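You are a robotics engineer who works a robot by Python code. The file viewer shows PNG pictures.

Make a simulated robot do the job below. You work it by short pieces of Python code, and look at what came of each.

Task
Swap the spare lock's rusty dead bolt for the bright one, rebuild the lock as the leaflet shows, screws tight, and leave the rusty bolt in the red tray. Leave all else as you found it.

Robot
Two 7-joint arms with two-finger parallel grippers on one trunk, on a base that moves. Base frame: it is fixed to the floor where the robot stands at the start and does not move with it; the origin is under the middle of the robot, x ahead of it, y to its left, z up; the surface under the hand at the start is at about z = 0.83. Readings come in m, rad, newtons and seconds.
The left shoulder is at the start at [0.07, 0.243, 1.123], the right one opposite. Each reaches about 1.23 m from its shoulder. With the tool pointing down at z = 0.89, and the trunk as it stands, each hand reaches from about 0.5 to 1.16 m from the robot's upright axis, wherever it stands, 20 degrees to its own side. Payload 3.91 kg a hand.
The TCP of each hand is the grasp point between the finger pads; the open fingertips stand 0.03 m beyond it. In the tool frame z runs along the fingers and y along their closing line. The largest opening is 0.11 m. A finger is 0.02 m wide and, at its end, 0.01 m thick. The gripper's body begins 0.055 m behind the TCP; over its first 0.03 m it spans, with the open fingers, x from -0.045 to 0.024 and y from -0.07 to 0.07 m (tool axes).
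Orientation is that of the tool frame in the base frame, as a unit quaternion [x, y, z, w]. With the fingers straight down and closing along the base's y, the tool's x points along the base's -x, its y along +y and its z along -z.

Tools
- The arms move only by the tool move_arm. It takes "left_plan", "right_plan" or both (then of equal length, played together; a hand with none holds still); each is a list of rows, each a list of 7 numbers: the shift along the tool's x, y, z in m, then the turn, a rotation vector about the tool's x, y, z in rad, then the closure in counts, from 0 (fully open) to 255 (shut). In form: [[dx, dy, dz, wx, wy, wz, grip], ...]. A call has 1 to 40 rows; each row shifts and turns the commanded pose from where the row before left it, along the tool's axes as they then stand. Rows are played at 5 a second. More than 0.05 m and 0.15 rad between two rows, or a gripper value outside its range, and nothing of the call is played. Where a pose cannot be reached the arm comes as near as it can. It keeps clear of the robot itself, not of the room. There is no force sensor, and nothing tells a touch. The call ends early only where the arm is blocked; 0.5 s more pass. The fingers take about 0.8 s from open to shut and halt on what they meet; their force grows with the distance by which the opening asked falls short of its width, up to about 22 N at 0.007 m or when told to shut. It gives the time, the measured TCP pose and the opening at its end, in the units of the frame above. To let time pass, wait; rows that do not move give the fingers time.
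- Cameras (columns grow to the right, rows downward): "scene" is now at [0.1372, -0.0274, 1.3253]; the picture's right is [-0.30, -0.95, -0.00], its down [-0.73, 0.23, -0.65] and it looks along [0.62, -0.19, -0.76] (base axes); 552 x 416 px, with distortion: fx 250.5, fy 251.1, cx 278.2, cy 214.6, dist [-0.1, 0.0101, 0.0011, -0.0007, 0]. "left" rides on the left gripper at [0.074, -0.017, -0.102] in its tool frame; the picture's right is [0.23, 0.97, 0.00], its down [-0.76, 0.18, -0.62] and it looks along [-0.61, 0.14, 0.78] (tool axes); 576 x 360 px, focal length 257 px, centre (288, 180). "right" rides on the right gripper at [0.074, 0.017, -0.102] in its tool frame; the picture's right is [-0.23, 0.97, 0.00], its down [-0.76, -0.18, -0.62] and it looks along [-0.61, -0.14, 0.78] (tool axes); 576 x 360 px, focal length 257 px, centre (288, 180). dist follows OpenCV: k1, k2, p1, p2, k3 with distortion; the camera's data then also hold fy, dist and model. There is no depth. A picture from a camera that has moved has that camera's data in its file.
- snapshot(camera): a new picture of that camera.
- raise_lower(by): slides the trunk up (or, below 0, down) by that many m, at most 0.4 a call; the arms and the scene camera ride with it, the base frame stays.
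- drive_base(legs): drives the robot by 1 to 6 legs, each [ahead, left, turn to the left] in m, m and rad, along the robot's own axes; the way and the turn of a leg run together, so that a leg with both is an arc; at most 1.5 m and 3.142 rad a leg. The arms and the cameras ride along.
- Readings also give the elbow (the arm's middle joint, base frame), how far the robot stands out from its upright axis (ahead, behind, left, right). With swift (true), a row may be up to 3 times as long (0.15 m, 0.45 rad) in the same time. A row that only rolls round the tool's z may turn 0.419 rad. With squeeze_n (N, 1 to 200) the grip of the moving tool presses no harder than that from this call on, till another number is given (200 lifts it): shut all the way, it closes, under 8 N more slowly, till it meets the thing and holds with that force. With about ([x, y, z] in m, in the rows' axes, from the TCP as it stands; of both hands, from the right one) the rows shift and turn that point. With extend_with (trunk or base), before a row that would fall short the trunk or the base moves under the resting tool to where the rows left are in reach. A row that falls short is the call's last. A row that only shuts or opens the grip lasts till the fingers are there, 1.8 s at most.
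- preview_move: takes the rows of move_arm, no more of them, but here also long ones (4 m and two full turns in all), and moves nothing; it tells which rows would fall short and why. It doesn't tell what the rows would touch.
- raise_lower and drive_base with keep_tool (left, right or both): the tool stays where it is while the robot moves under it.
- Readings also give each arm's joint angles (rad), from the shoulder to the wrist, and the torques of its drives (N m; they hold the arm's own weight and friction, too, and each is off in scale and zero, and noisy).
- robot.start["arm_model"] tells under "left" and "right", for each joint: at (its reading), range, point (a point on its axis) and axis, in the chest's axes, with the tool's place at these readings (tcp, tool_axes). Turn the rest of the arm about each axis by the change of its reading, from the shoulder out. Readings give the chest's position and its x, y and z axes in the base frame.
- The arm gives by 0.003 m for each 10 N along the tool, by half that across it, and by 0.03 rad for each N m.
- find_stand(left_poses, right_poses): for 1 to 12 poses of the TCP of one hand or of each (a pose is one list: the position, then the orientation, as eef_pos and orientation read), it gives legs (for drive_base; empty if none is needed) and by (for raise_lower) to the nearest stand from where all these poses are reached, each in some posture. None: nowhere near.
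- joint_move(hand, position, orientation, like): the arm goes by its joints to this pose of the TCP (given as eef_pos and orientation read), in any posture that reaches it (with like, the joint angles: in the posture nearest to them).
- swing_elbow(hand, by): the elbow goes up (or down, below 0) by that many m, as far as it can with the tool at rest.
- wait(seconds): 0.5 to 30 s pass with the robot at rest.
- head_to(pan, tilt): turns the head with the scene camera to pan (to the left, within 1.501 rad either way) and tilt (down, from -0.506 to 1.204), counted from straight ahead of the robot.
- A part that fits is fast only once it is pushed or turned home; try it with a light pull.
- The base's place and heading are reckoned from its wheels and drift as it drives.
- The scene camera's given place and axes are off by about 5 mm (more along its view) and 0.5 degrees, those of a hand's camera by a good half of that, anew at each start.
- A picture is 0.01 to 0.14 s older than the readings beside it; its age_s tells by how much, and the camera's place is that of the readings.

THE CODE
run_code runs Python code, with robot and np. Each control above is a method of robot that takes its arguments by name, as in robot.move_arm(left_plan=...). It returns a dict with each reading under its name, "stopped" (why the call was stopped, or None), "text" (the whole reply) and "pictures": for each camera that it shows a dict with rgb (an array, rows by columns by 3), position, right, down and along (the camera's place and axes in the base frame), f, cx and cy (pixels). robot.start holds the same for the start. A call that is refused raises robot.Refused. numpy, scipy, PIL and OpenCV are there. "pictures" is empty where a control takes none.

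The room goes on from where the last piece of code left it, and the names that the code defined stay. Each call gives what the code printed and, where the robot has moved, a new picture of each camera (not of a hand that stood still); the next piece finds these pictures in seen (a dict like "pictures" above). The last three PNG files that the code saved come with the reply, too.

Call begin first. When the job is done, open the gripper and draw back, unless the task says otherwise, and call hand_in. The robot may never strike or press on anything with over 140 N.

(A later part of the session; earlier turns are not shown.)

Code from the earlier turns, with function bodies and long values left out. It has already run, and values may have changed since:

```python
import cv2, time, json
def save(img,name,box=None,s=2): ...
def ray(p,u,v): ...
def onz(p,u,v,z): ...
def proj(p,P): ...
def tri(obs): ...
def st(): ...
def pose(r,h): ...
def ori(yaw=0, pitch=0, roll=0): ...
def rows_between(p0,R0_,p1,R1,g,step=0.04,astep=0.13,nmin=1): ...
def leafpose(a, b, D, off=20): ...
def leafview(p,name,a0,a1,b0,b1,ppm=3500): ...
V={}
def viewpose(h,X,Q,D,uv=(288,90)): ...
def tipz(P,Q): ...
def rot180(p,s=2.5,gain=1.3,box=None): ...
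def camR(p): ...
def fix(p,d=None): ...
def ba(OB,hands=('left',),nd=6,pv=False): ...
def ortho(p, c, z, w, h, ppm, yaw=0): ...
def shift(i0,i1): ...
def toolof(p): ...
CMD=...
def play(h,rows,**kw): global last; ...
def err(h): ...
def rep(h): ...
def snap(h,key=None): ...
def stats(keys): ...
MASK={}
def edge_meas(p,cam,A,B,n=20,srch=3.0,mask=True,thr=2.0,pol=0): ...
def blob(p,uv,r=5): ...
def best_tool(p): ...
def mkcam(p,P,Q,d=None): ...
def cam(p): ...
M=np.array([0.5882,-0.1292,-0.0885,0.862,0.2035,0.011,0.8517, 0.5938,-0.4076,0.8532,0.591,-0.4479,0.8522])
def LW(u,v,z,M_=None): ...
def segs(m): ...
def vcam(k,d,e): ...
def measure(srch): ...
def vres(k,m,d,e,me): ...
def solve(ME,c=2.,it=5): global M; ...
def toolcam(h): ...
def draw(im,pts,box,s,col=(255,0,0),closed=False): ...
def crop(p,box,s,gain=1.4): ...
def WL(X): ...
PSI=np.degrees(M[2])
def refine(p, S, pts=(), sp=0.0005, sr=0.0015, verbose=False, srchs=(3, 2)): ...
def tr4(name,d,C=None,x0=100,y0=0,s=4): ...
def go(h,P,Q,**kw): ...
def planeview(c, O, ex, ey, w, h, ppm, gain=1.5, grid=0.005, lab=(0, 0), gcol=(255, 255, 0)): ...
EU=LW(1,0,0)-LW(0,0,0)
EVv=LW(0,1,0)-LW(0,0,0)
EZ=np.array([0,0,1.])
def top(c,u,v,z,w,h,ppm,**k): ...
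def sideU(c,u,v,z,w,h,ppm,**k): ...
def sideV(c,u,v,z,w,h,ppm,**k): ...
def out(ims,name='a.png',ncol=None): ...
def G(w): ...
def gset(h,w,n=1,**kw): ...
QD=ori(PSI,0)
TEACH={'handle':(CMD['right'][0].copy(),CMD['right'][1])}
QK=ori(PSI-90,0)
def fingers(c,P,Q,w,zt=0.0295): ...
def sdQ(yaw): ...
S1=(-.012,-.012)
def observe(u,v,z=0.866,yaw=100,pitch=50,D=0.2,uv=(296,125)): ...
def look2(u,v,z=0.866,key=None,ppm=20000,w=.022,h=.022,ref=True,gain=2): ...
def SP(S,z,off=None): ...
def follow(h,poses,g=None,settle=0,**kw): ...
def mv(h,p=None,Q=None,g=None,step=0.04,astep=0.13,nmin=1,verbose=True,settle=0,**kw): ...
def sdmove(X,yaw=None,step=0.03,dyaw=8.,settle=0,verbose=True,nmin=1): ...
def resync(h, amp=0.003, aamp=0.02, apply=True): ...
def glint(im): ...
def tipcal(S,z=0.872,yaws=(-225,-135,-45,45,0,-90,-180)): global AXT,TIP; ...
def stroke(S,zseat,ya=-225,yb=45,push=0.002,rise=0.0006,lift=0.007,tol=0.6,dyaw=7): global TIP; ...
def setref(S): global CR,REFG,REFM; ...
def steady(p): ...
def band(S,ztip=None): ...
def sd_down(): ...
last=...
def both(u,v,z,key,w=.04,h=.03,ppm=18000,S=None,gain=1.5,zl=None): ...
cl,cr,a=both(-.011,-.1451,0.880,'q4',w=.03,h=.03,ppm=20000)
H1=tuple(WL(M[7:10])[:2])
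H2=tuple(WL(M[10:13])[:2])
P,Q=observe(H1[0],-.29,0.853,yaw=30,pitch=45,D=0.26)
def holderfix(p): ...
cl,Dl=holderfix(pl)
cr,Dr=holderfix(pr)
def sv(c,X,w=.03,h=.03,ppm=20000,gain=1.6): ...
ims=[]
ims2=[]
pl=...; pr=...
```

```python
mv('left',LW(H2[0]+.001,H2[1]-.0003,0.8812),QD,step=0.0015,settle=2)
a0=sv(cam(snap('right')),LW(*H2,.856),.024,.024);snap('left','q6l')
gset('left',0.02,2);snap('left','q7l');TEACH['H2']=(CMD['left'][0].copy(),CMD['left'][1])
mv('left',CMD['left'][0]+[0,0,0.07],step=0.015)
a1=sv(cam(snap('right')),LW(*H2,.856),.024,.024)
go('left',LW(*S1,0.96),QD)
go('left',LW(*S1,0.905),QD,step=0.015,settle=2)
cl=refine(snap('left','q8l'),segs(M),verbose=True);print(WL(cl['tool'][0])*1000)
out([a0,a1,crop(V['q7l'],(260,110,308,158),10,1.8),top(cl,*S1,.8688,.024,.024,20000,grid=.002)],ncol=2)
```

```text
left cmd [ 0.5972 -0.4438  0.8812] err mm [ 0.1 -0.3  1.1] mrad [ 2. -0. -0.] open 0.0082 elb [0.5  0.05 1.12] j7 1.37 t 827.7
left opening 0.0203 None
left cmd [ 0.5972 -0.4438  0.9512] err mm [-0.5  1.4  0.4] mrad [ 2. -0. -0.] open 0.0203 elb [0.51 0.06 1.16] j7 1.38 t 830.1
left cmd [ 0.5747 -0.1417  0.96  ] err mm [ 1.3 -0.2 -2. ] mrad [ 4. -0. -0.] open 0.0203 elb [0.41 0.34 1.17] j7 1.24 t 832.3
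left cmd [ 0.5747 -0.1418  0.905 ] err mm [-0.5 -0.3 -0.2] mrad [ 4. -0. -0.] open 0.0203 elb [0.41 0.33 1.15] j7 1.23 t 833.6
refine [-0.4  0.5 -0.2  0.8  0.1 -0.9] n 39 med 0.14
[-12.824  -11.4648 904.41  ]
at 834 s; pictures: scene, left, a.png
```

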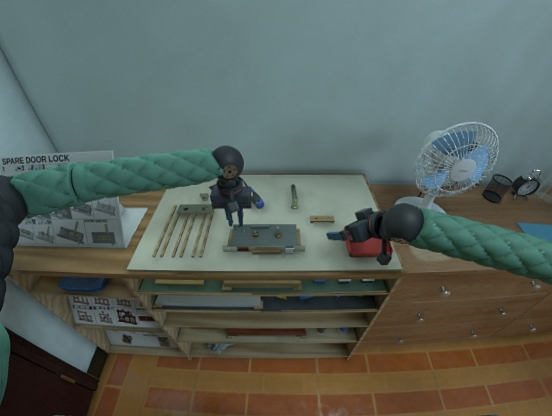

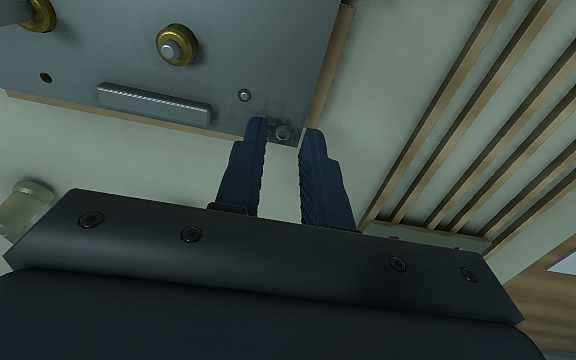

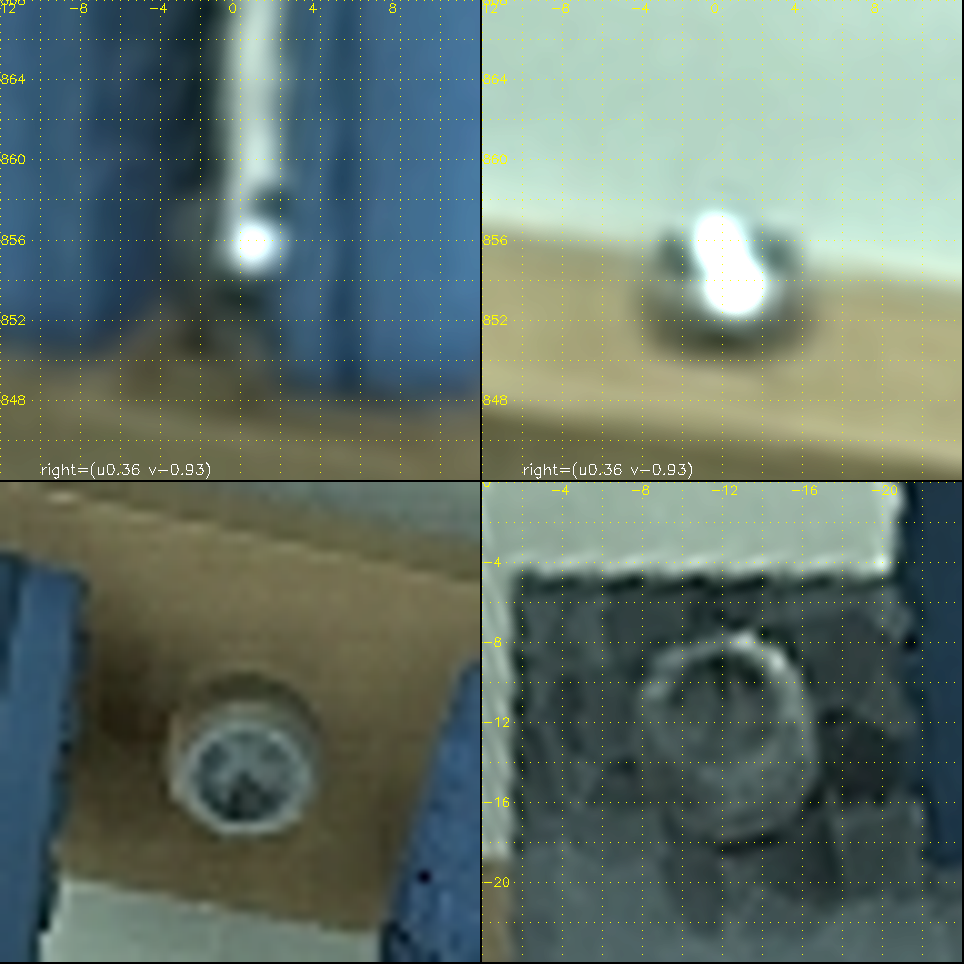

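```python
mv('left',LW(-.011,-.0122,0.8935),QD,step=0.004,settle=2);snap('left','q9l')
w=gset('left',None,3,squeeze_n=10);snap('left','q10l')
mv('left',CMD['left'][0]+[0,0,0.008],step=0.001,settle=1);snap('left','q11l')
assert abs(last['left_opening']-0.0082)<0.0015
mv('left',CMD['left'][0]+[0,0,0.05],step=0.01)
go('left',LW(H1[0]+.001,H1[1],0.95),QD)
go('left',LW(H1[0]+.001,H1[1]-.0002,0.892),QD,step=0.012,settle=2)
pl=snap('left','q12l');pr=snap('right','q12r')
out([crop(V[k],(255,100,315,160),8,1.8) for k in['q10l','q11l','q5l','q12l']]+[sv(cam(pr),LW(*H1,.856),.024,.024)],ncol=3)
```

```text
left cmd [ 0.5757 -0.1421  0.8935] err mm [0.  0.9 0.2] mrad [ 4. -0. -0.] open 0.0203 elb [0.41 0.33 1.14] j7 1.23 t 834.7
left opening 0.0082 None
left cmd [ 0.5757 -0.1421  0.9015] err mm [ 0.5  0.7 -0. ] mrad [ 1.  2. -0.] open 0.0082 elb [0.41 0.33 1.15] j7 1.23 t 838.2
left cmd [ 0.5757 -0.142   0.9515] err mm [-1.1  0.6  0.3] mrad [ 1.  2. -0.] open 0.0082 elb [0.41 0.34 1.17] j7 1.23 t 839.7
left cmd [ 0.6008 -0.4036  0.95  ] err mm [ 0.5 -1.   0.2] mrad [ 3.  4. -0.] open 0.0082 elb [0.5  0.09 1.16] j7 1.36 t 841.5
left cmd [ 0.6008 -0.4038  0.892 ] err mm [ 0.3 -0.  -0.5] mrad [-1.  2. -0.] open 0.0082 elb [0.5  0.09 1.13] j7 1.36 t 842.9
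at 843 s; pictures: scene, left, a.png
```

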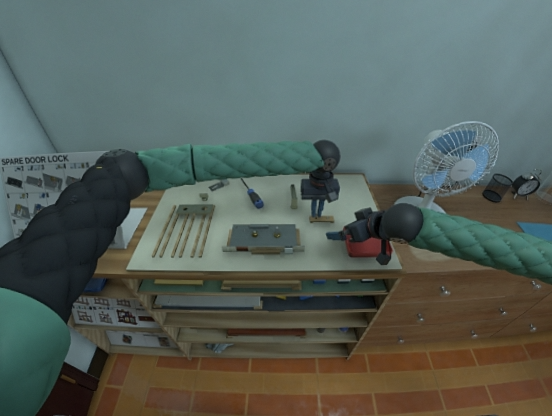

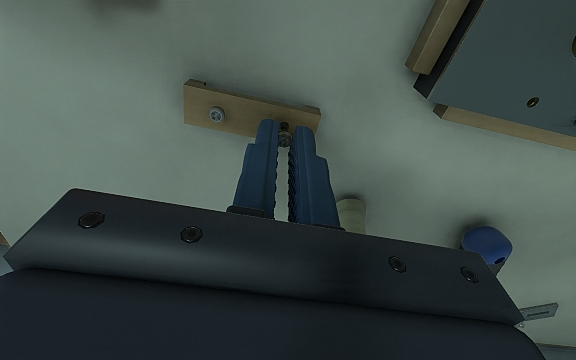

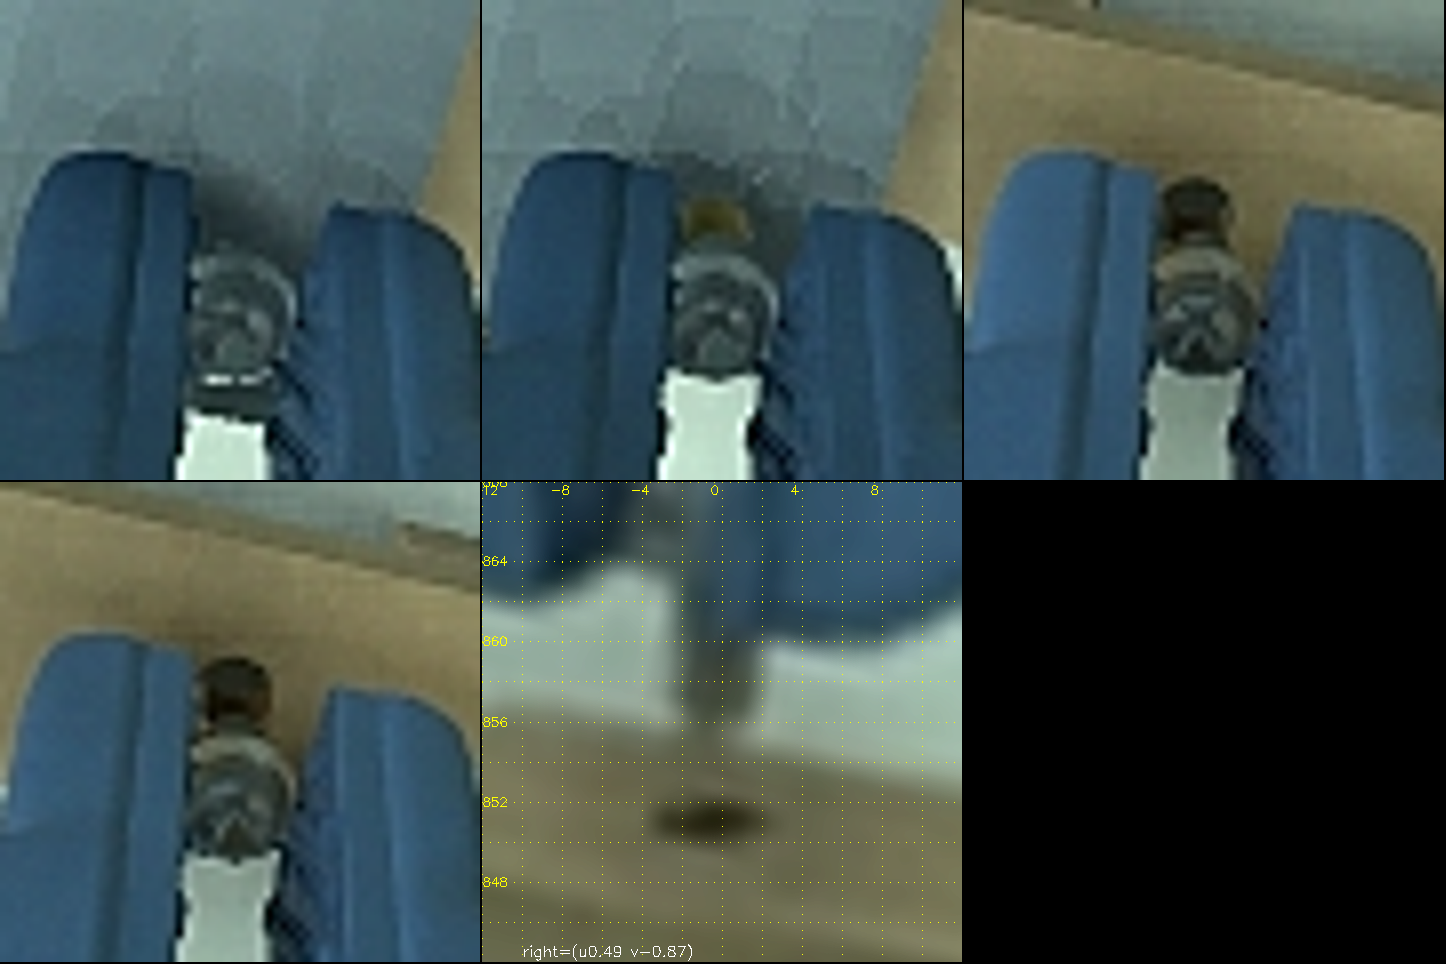

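```python
ims=[]
for z in[0.8885,0.8855]:
    mv('left',LW(H1[0]+.0004,H1[1]-.0001,z),QD,step=0.0015,settle=2)
    ims.append(crop(snap('left'),(260,110,308,158),10,1.8));ims.append(sv(cam(snap('right')),LW(*H1,.856),.024,.024))
out(ims,ncol=2)
```

```text
left cmd [ 0.6002 -0.4036  0.8885] err mm [0.7 0.1 0.8] mrad [-1.  2. -0.] open 0.0082 elb [0.49 0.09 1.13] j7 1.36 t 844.0
left cmd [ 0.6002 -0.4036  0.8855] err mm [ 0.4 -1.  -0.8] mrad [ 1.  2. -0.] open 0.0082 elb [0.5  0.09 1.13] j7 1.36 t 845.1
at 845 s; pictures: scene, left, a.png
```

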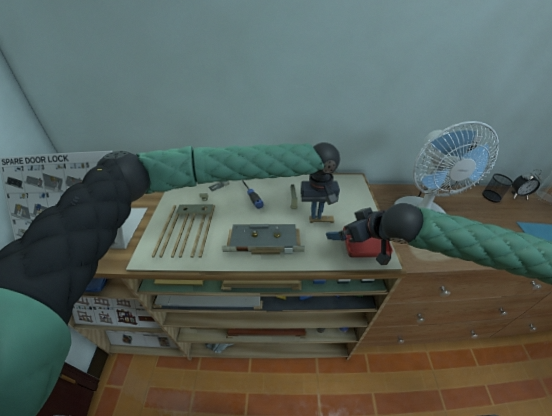

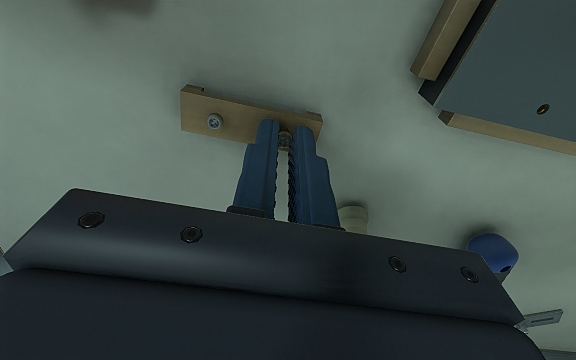

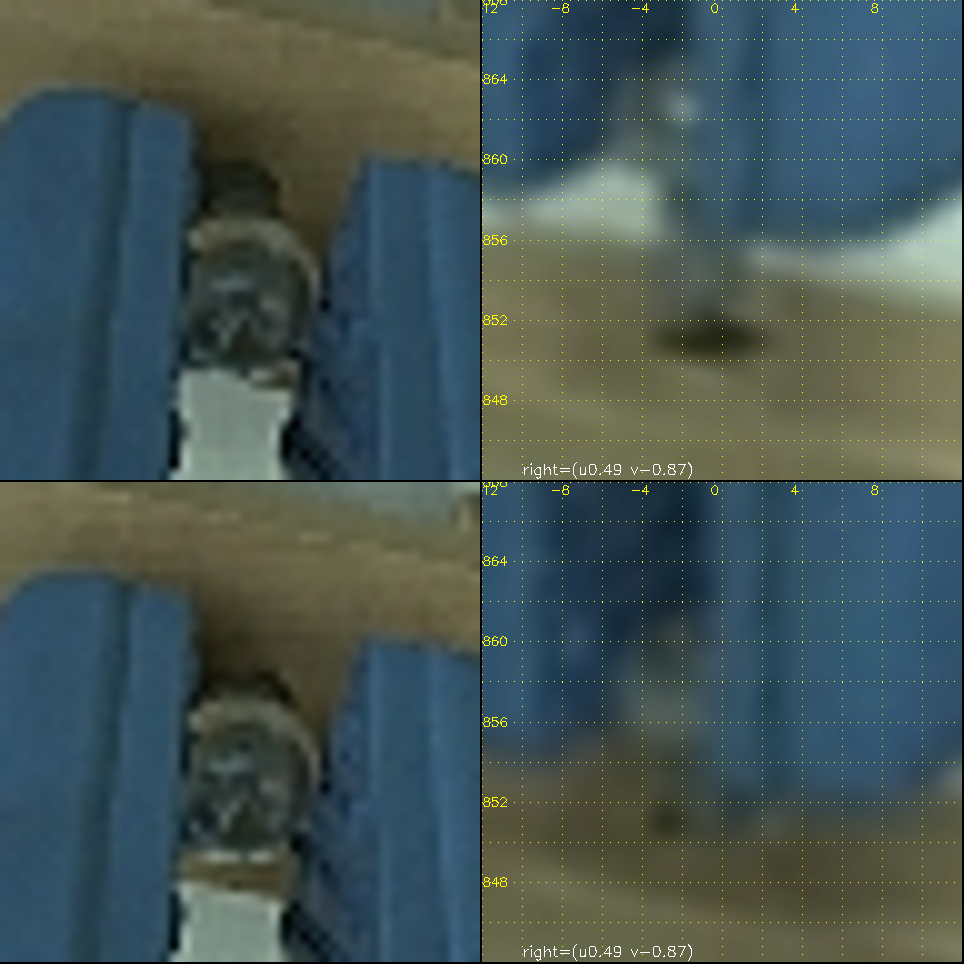

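```python
mv('left',LW(H1[0]+.0004,H1[1]-.0001,0.8812),QD,step=0.0015,settle=2)
gset('left',0.02,2);TEACH['H1']=(CMD['left'][0].copy(),CMD['left'][1])
mv('left',CMD['left'][0]+[0,0,0.08],step=0.015);snap('left','q13l')
CA=(-.012,-.1)
go('left',LW(*CA,0.97),QK,g=G(0.024),squeeze_n=200)
P,Q=observe(-.045,-.13,0.865,yaw=75,pitch=48,D=0.28,uv=(296,115))
go('right',P+[0,0,.02],Q);go('right',P,Q,settle=1)
go('left',LW(*CA,0.9),QK,step=0.015,settle=2)
go('left',LW(*CA,0.891),QK,step=0.003,settle=2)
cl,cr,a=both(-.04,-.1,0.87,'c0',w=.12,h=.05,ppm=8000)
out([a,crop(V['q13l'],(200,60,340,130),5)],ncol=1)
```

```text
left cmd [ 0.6002 -0.4036  0.8812] err mm [-0.1 -0.1  0.9] mrad [-1.  2. -0.] open 0.0082 elb [0.5  0.09 1.12] j7 1.35 t 846.2
left opening 0.0203 None
left cmd [ 0.6002 -0.4036  0.9612] err mm [1.1 0.9 0.3] mrad [ 1.  2. -0.] open 0.0203 elb [0.5  0.09 1.16] j7 1.37 t 848.7
left cmd [ 0.5667 -0.2295  0.97  ] err mm [0.  0.2 0.6] mrad [-2.  3. -0.] open 0.0241 elb [0.45 0.26 1.19] j7 -0.23 t 851.8
obs [-0.0824 -0.265   0.9359] 0.9083909912056466
right cmd [ 0.4815 -0.3872  0.9558] err mm [-1.8 -1.   2.5] mrad [2. 1. 5.] open 0.1097 elb [ 0.14 -0.93  1.11] j7 -0.26 t 853.7
right cmd [ 0.4815 -0.3873  0.9359] err mm [-0.4 -0.5  1.1] mrad [3. 2. 6.] open 0.1097 elb [ 0.14 -0.93  1.1 ] j7 -0.27 t 854.4
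left cmd [ 0.5667 -0.2294  0.9   ] err mm [-2.2 -0.2  0. ] mrad [-1.  2.  3.] open 0.0241 elb [0.45 0.26 1.16] j7 -0.23 t 856.0
left cmd [ 0.5667 -0.2294  0.891 ] err mm [-0.3  1.6  1.1] mrad [-1.  2.  3.] open 0.0241 elb [0.45 0.26 1.16] j7 -0.23 t 857.1
refine [-0.2 -0.   0.  -0.1  0.1  0.1] n 23 med 0.13
tool [-12.3 -99.3 891.7]
at 857 s; pictures: scene, right, left, a.png
```

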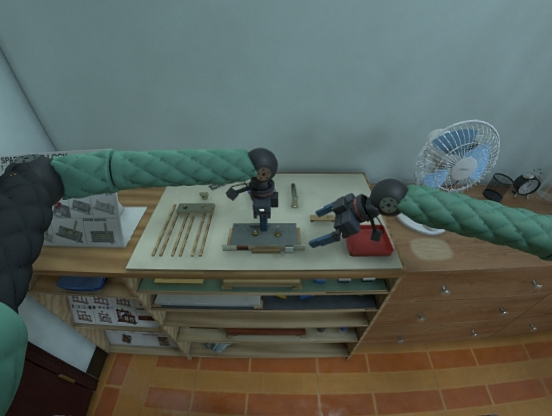

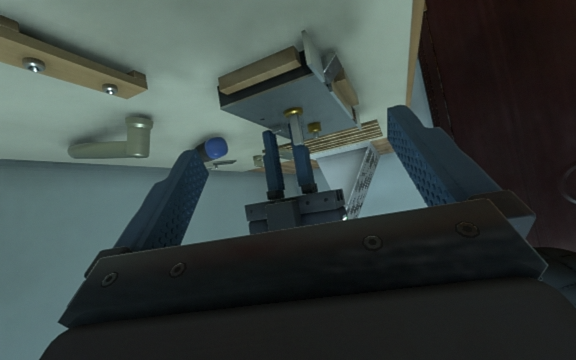

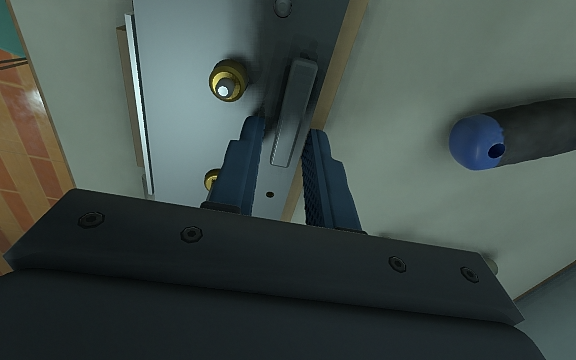

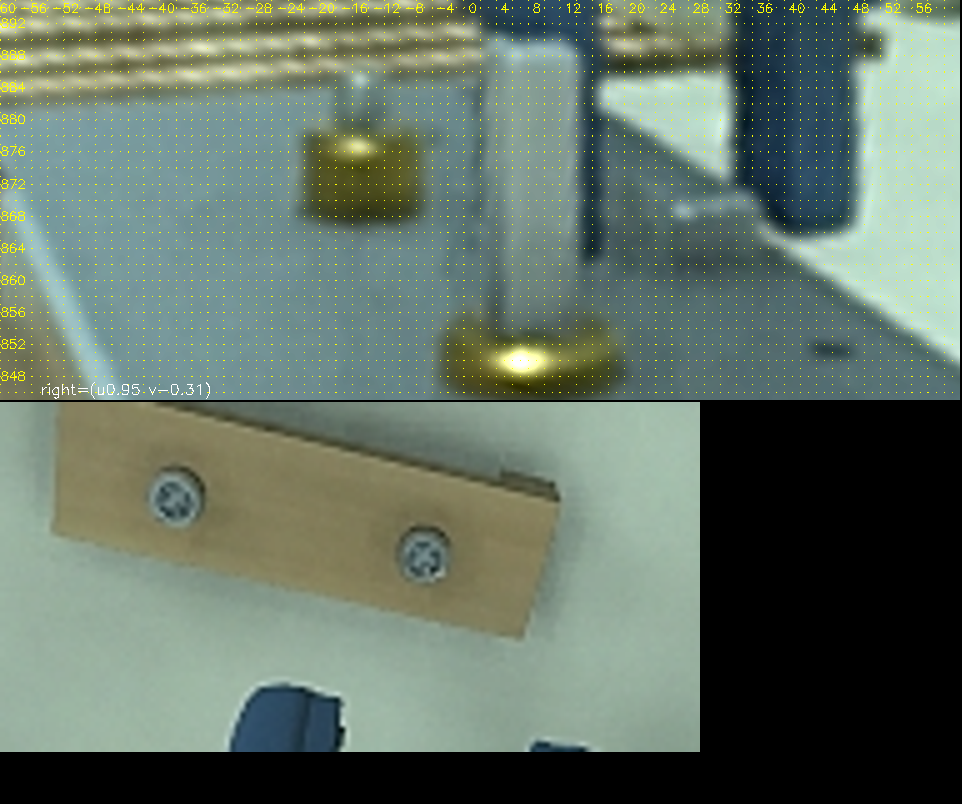

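```python
mv('left',LW(CA[0],CA[1],0.8903),QK,settle=2)
snap('left','c1l');snap('right','c1r')
gset('left',None,3);TEACH['cover']=(CMD['left'][0].copy(),CMD['left'][1])
snap('left','c2l');snap('right','c2r')
mv('left',CMD['left'][0]+[0,0,0.004],step=0.001,settle=2)
snap('left','c3l');snap('right','c3r')
out([crop(V[k],(205,20,375,150),4,1.6) for k in['c2r','c3r']]+[crop(V[k],(110,0,380,210),2.5,1.4) for k in['c2l','c3l']],ncol=2)
```

```text
left cmd [ 0.5667 -0.2294  0.8903] err mm [-0.8  1.3  0.5] mrad [-1.  2.  3.] open 0.0241 elb [0.45 0.26 1.15] j7 -0.23 t 857.8
left opening 0.0118 None
left cmd [ 0.5667 -0.2294  0.8943] err mm [-0.8  1.  -0.3] mrad [0. 0. 3.] open 0.0118 elb [0.45 0.26 1.15] j7 -0.23 t 860.1
at 860 s; pictures: scene, left, a.png
```

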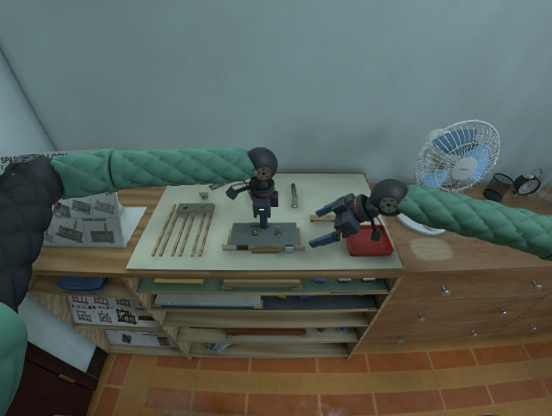

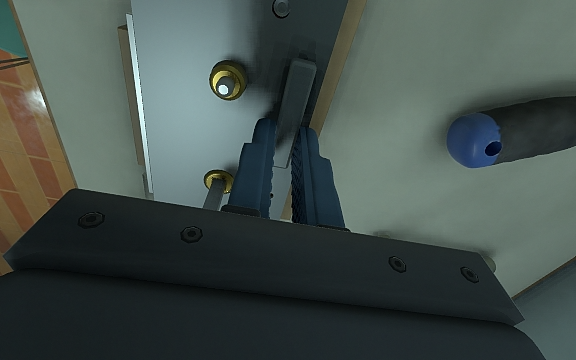

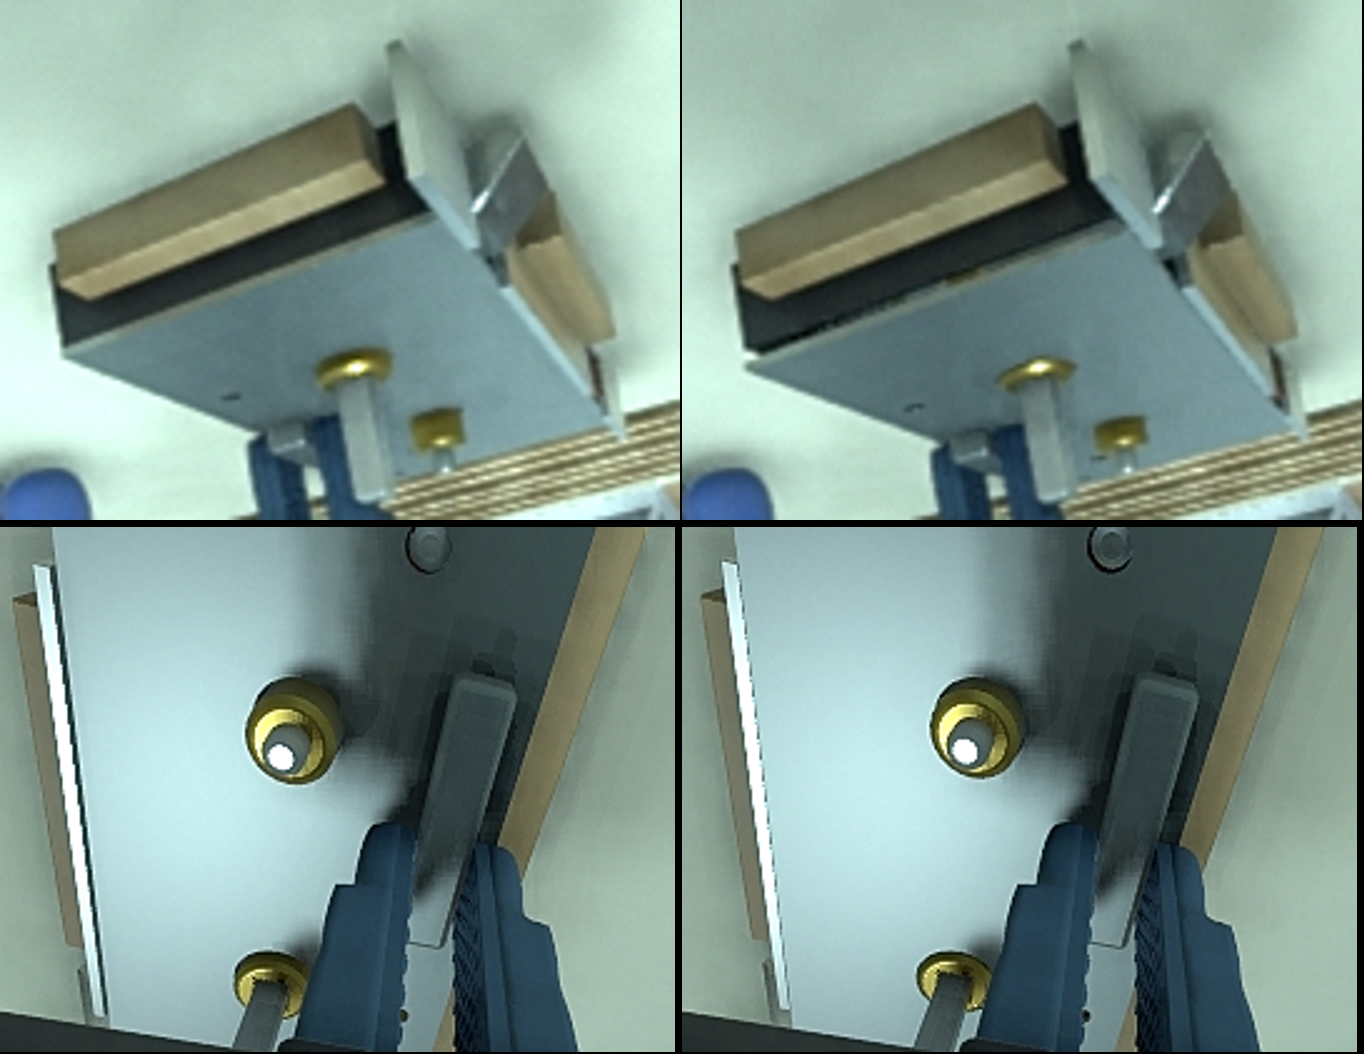

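```python
mv('left',CMD['left'][0]+[0,0,0.01],step=0.001,settle=1)
snap('left','c4l');snap('right','c4r')
mv('left',CMD['left'][0]+[0,0,0.012],step=0.002,settle=1)
snap('left','c5l');snap('right','c5r')
out([crop(V[k],(205,30,375,160),4,1.6) for k in['c4r','c5r']]+[crop(V[k],(110,0,380,210),2.5,1.4) for k in['c4l','c5l']],ncol=2)
```

```text
left cmd [ 0.5667 -0.2294  0.9043] err mm [0.5 0.6 1.1] mrad [0. 0. 3.] open 0.0118 elb [0.45 0.26 1.16] j7 -0.23 t 862.6
left cmd [ 0.5667 -0.2294  0.9163] err mm [ 0.2 -0.2 -0.2] mrad [0. 0. 3.] open 0.0118 elb [0.45 0.26 1.16] j7 -0.23 t 864.1
at 864 s; pictures: scene, left, a.png
```

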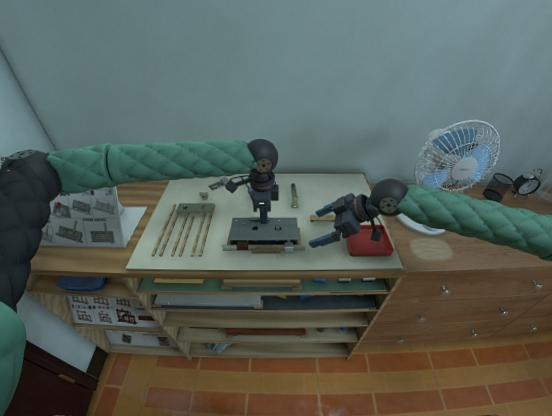

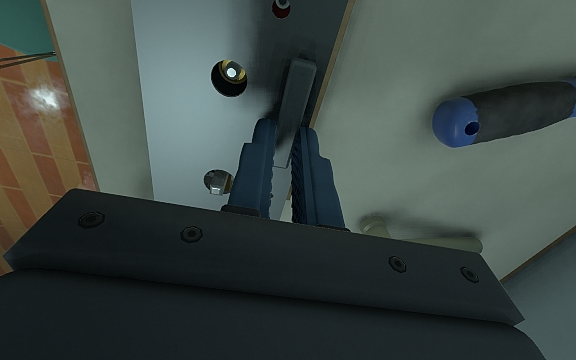

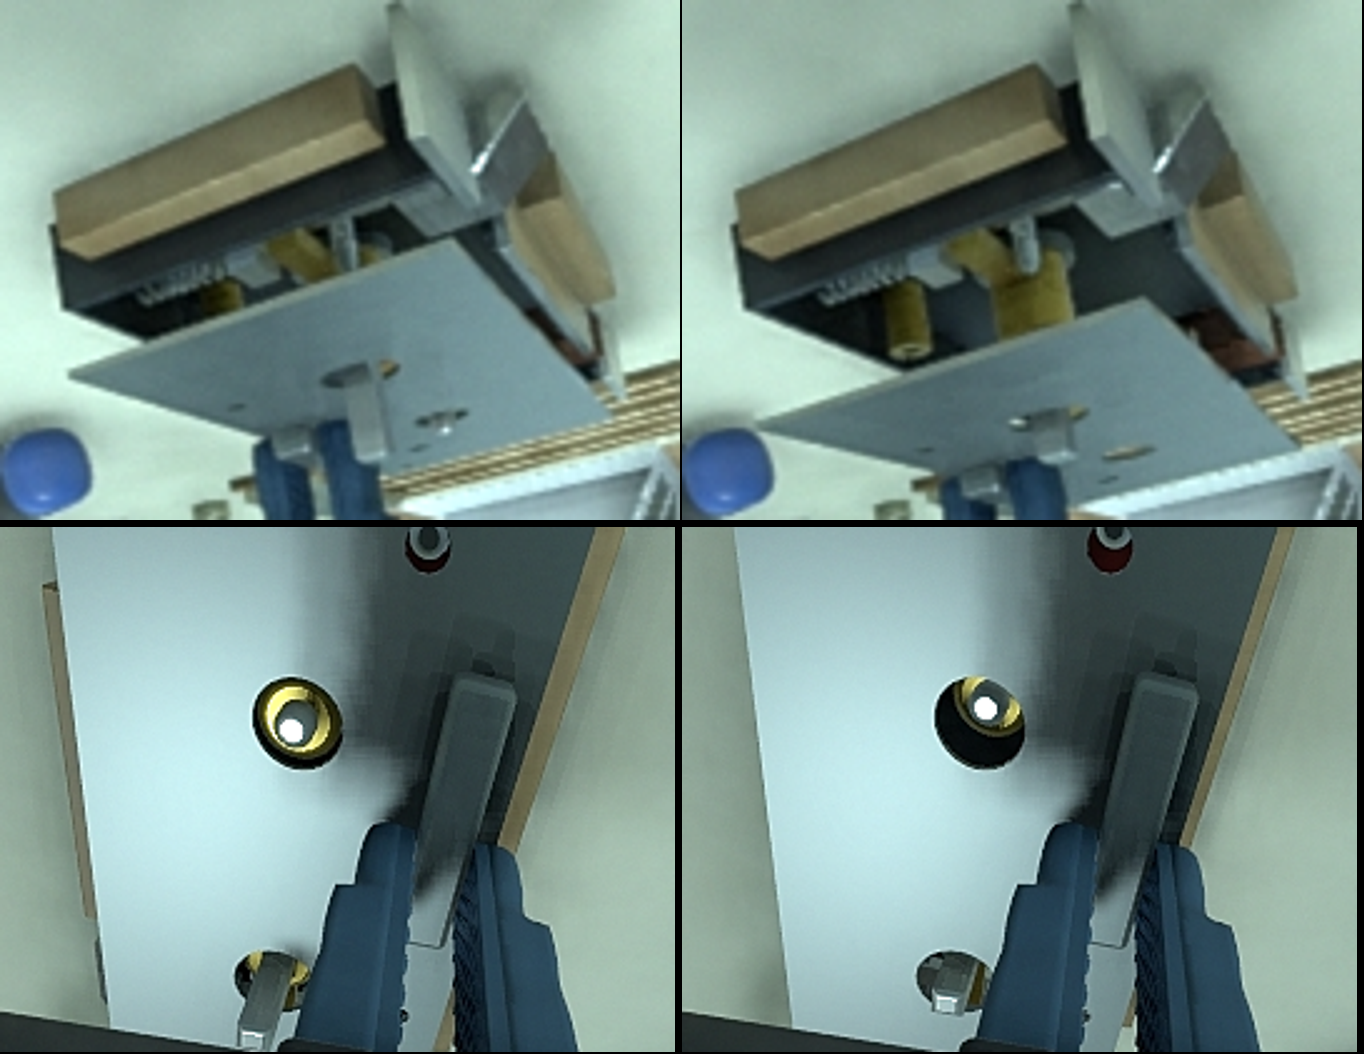

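```python
mv('left',LW(*CA,0.95),QK,step=0.005)
CP=(0.030,0.165)
go('left',LW(*CP,0.95),QK,step=0.025)
go('left',LW(*CP,0.884),QK,step=0.015,settle=1);snap('left','c6l')
go('left',LW(*CP,0.8777),QK,step=0.0015,settle=2);snap('left','c7l')
gset('left',0.022,2);snap('left','c8l');TEACH['cover_park']=(CMD['left'][0].copy(),CMD['left'][1])
mv('left',LW(*CP,0.95),QK,step=0.015,g=G(0.022));snap('left','c9l')
gset('left',0.11,1)
Q=ori(PSI+75,48);go('right',viewpose('right',LW(-.045,-.13,0.865),Q,0.33,(296,115)),Q)
Q=ori(PSI-13,-20);P=viewpose('left',LW(-.045,-.09,0.85),Q,0.22,(285,85));print(WL(P),tipz(P,Q))
go('left',P+[0,0,.03],Q);go('left',P,Q,settle=2);snap('left','i0')
out([crop(V[k],(110,0,380,210),2,1.4) for k in['c6l','c7l','c8l']],'b.png')
out([top(cam('i0'),-.045,-.1,.85,.23,.115,6500)])
```

```text
left cmd [ 0.5667 -0.2294  0.95  ] err mm [0.2 0.7 0.5] mrad [0. 0. 3.] open 0.0118 elb [0.45 0.26 1.18] j7 -0.22 t 865.9
left cmd [0.6327 0.0307 0.95  ] err mm [ 0.3 -0.7  0.9] mrad [-2.  0.  3.] open 0.0118 elb [0.33 0.43 1.2 ] j7 -0.65 t 869.3
left cmd [0.6327 0.0306 0.884 ] err mm [-0.1  1.1 -0.1] mrad [-2.  0.  3.] open 0.0118 elb [0.33 0.43 1.17] j7 -0.65 t 870.9
left cmd [0.6327 0.0306 0.8777] err mm [ 0.6 -0.6 -0.2] mrad [1. 3. 3.] open 0.0118 elb [0.33 0.43 1.17] j7 -0.65 t 872.3
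left opening 0.0215 None
left cmd [0.6327 0.0307 0.95  ] err mm [-0.   0.5  1.4] mrad [1. 3. 3.] open 0.0216 elb [0.33 0.44 1.19] j7 -0.65 t 874.8
left opening 0.1099 None
right cmd [ 0.4621 -0.4307  0.9512] err mm [-0.6  0.4  0.8] mrad [ 3. -1.  6.] open 0.1097 elb [ 0.09 -0.95  1.13] j7 -0.38 t 876.6
[-0.004  -0.0957  0.9476] 0.9159480165249947
left cmd [ 0.575  -0.2259  0.9775] err mm [-0.9 -1.7  0.9] mrad [ 7.  0. -1.] open 0.1099 elb [0.47 0.23 1.19] j7 1.02 t 879.2
left cmd [ 0.575  -0.2258  0.9476] err mm [-0.1 -0.6 -0.4] mrad [ 2.  1. -4.] open 0.1099 elb [0.47 0.23 1.17] j7 1.00 t 880.7
at 881 s; pictures: scene, right, left, b.png, a.png
```

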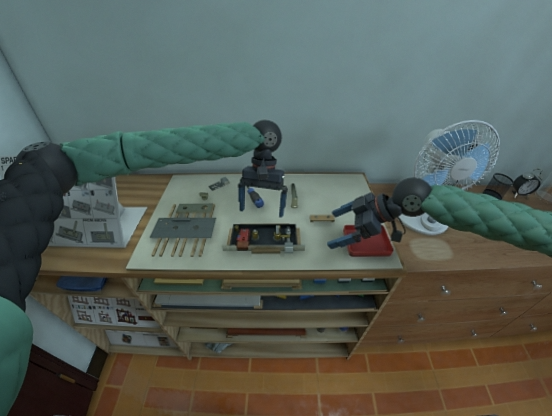

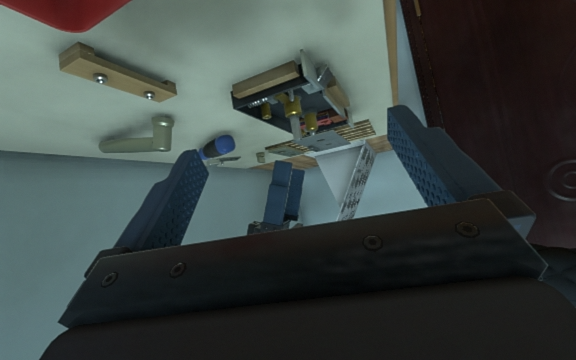

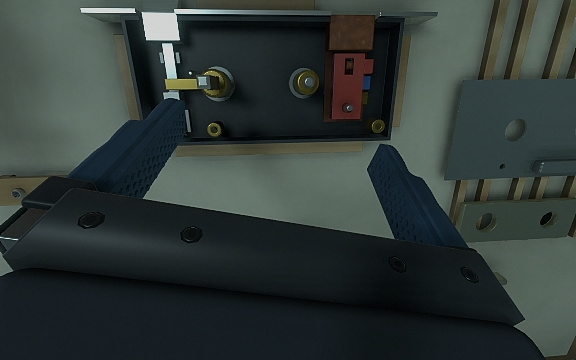

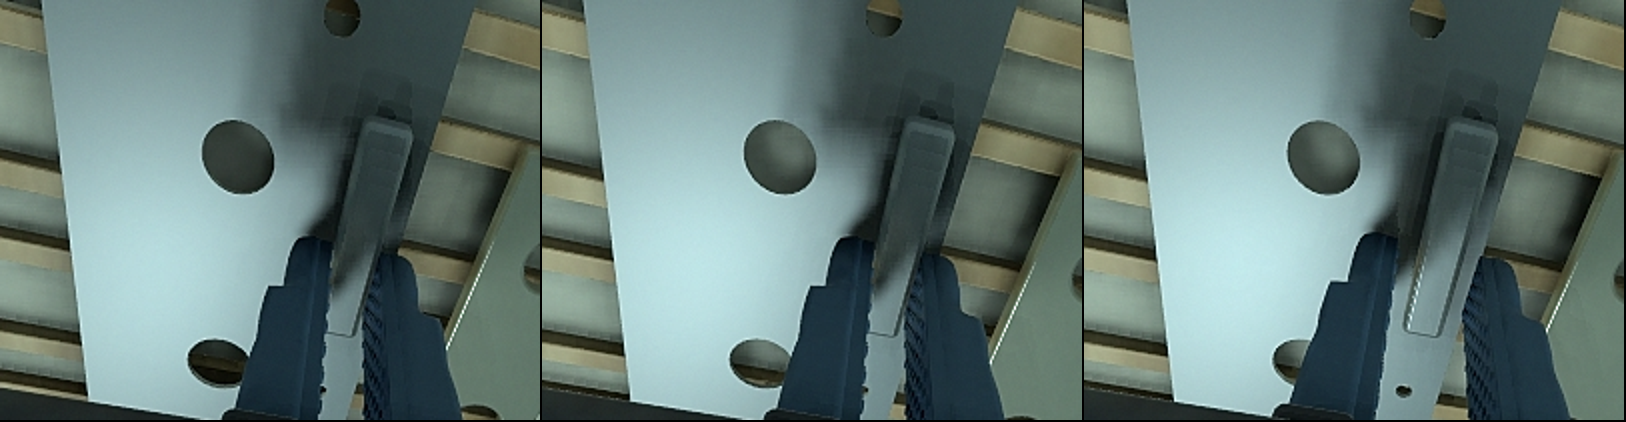

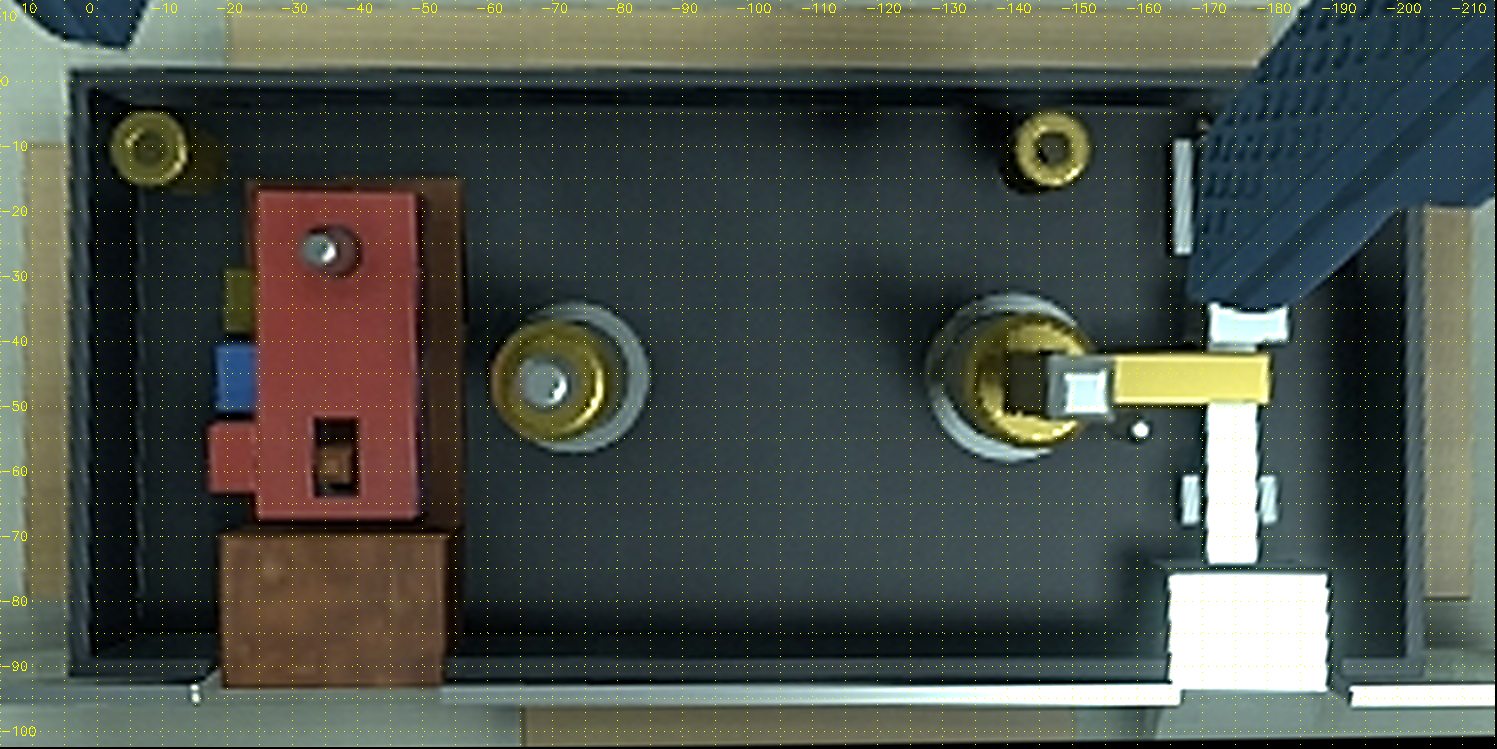

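```python
LV=LW(-.05,-.035,0.85)
for key,yaw,pit,D in[('i1',-13,-22,0.185),('i2',-103,5,0.19),('i3',-190,0,0.19),('i4',-13,15,0.19),('i5',75,-10,0.2)]:
    Q=ori(PSI+yaw,pit);P=viewpose('left',LV,Q,D,(285,95));P[2]+=max(0,0.905-tipz(P,Q));print(WL(P),tipz(P,Q))
    if key=='i4':go('left',P+[0,0,.02],ori(PSI-100,5))
    go('left',P,Q,settle=2);snap('left',key)
def csegs():
    z=0.859
    return [(LW(0,-.003,z),LW(0,-.197,z)),(LW(-.003,0,z),LW(-.085,0,z)),(LW(-.003,-.2003,z),LW(-.085,-.2003,z))]
CI={k:cam(k) for k in['i0','i1','i2','i3','i4','i5']}
out([top(CI[k],-.047,-.04,.849,.09,.105,5400,gain=2) for k in CI],ncol=3)
```

```text
[-0.0141 -0.0387  0.9366] 0.905
left cmd [ 0.5702 -0.1683  0.9365] err mm [ 0.2 -1.  -1.6] mrad [ 5.  1. -2.] open 0.1099 elb [0.45 0.28 1.17] j7 0.96 t 881.9
[-0.0464 -0.0378  0.9358] 0.905
left cmd [ 0.538  -0.1644  0.9358] err mm [ 0.5 -0.2  0. ] mrad [-0. -1. -1.] open 0.1099 elb [0.41 0.34 1.16] j7 -0.50 t 884.9
[-0.0591 -0.0376  0.935 ] 0.905
left cmd [ 0.5255 -0.163   0.935 ] err mm [ 0.6 -0.1  0.4] mrad [-0.  0.  1.] open 0.1099 elb [0.41 0.32 1.18] j7 -1.96 t 888.0
[-0.06   -0.0285  0.9366] 0.905
left cmd [ 0.5254 -0.1538  0.9565] err mm [-0.6  0.8 -0. ] mrad [ 2. -0.  3.] open 0.1099 elb [0.4  0.35 1.17] j7 -0.43 t 891.0
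left cmd [ 0.5255 -0.1538  0.9365] err mm [-0.3  0.2  0.3] mrad [-1.  4.  2.] open 0.1099 elb [0.39 0.36 1.13] j7 1.18 t 894.1
[-0.0482 -0.0151  0.9363] 0.905
left cmd [ 0.5384 -0.1415  0.9363] err mm [ 0.4 -0.2  0.3] mrad [ 3. -1. -2.] open 0.1099 elb [0.38 0.36 1.09] j7 2.52 t 897.3
at 897 s; pictures: scene, left, a.png
```

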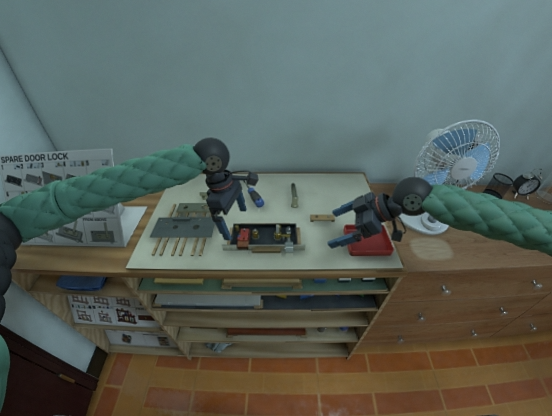

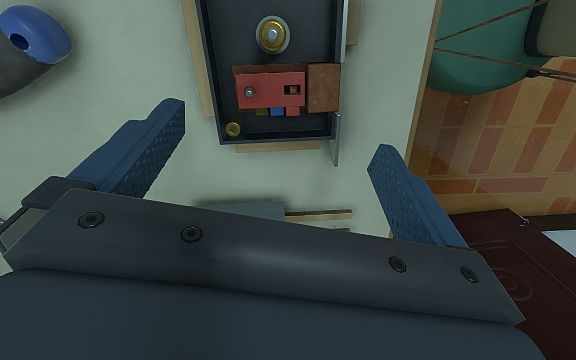

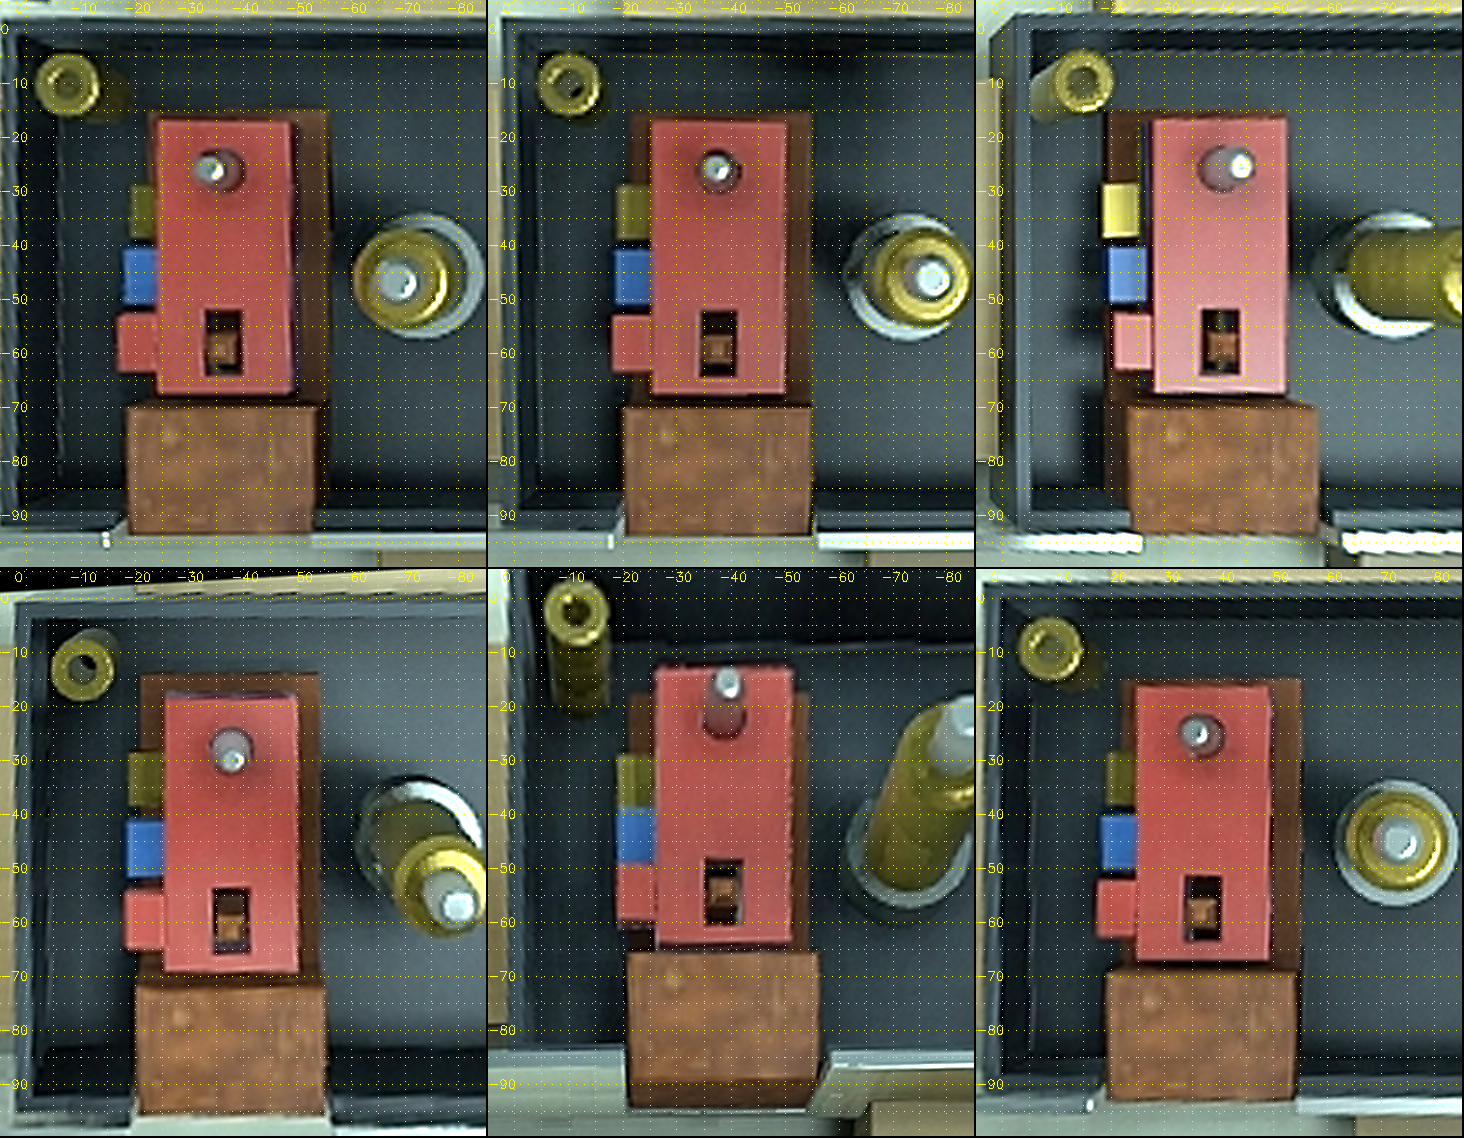

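```python
def tritile(name,pts,keys,C,u0,v0,z0,w,h,ppm,ncol):
    W=int(w*ppm)+2;H=int(h*ppm)+2;obs=[]
    for x,y in pts:
        i=int(x//W)+ncol*int(y//H);x%=W;y%=H
        X=LW(u0+h/2-(y+.5)/ppm,v0+w/2-(x+.5)/ppm,z0);c=C[keys[i]];obs.append((c,*proj(c,X)[0]))
    X,e=tri(obs);print(name,(WL(X)*1000).round(1),'res',np.round(np.array(e)*1000,1));return X
ks=list(CI)
for n,pts in dict(redBL=[(157,121),(652,121),(1153,119),(165,698),(656,667),(1135,687)],redFR=[(292,394),(786,395),(1287,393),(299,971),(791,942),(1270,960)],
 redtab=[(118,371),(612,372),(1113,370),(124,950),(617,922),(1097,937)],blueB=[(124,249),(615,250),(1109,248),(126,822),(617,808),(1102,816)],blueF=[(124,304),(615,304),(1109,302),(126,877),(1102,869)],
 yelB=[(131,185),(617,185),(1103,184),(129,753),(618,755),(1107,752)],tailBR=[(329,113),(811,113),(318,674),(808,691),(1301,680)],tailBL=[(147,113),(632,113),(1105,113),(141,675),(630,692),(1122,680)],
 headBL=[(128,405),(623,405),(1127,404),(136,986),(628,952),(1107,970)],headBR=[(317,404),(811,404),(1316,403),(326,986),(818,951),(1297,969)],pin=[(210,169),(717,170),(1241,166),(233,761),(728,682),(1196,733)],
 stump=[(222,349),(718,349),(1223,347),(232,928),(723,894),(1201,914)],post=[(68,85),(569,85),(1084,81),(82,670),(576,611),(1051,648)]).items():
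    tritile(n,pts,ks,CI,-.047,-.04,.849,.09,.105,5400,3)
out([top(CI['i1'],-.047,-.04,.8535,.07,.095,10000,gain=2.2),top(CI['i5'],-.047,-.04,.8535,.07,.095,10000,gain=2.2)])
```

```text
redBL [-17.5 -25.9 854.4] res [0.2 0.3 0.2 0.1 0.2 0.3]
redFR [-66.8 -50.2 854.1] res [0.3 0.4 0.2 0.1 0.3 0.3]
redtab [-62.8 -18.8 854. ] res [0.1 0.3 0.2 0.4 0.3 0.4]
blueB [-40.6 -18.9 851.4] res [0.1 0.3 0.1 0.3 0.1 0.3]
blueF [-50.6 -18.9 851.4] res [0.2 0.3 0.2 0.3 0.5]
yelB [-28.7 -19.  848.4] res [0.2 0.2 0.2 0.2 0.2 0.3]
tailBR [-14.8 -54.9 845.6] res [0.5 0.3 0.6 0.3 0.2]
tailBL [-14.8 -21.  845.2] res [0.3 0.3 0.7 0.1 0.6 0.3]
headBL [-68.7 -20.9 855. ] res [0.2 0.2 0.2 0.4 0.1 0.5]
headBR [-68.5 -54.9 855. ] res [0.2 0.3 0.2 0.5 0.1 0.5]
pin [-26.8 -38.1 862.2] res [0.1 0.5 0.3 0.2 0.2 0.3]
stump [-58.5 -38.  855.2] res [0.2 0.3 0.2 0.1 0.  0.4]
post [-11.6 -11.9 859. ] res [0.1 0.4 0.2 0.4 0.1 0.5]
at 897 s; pictures: a.png
```

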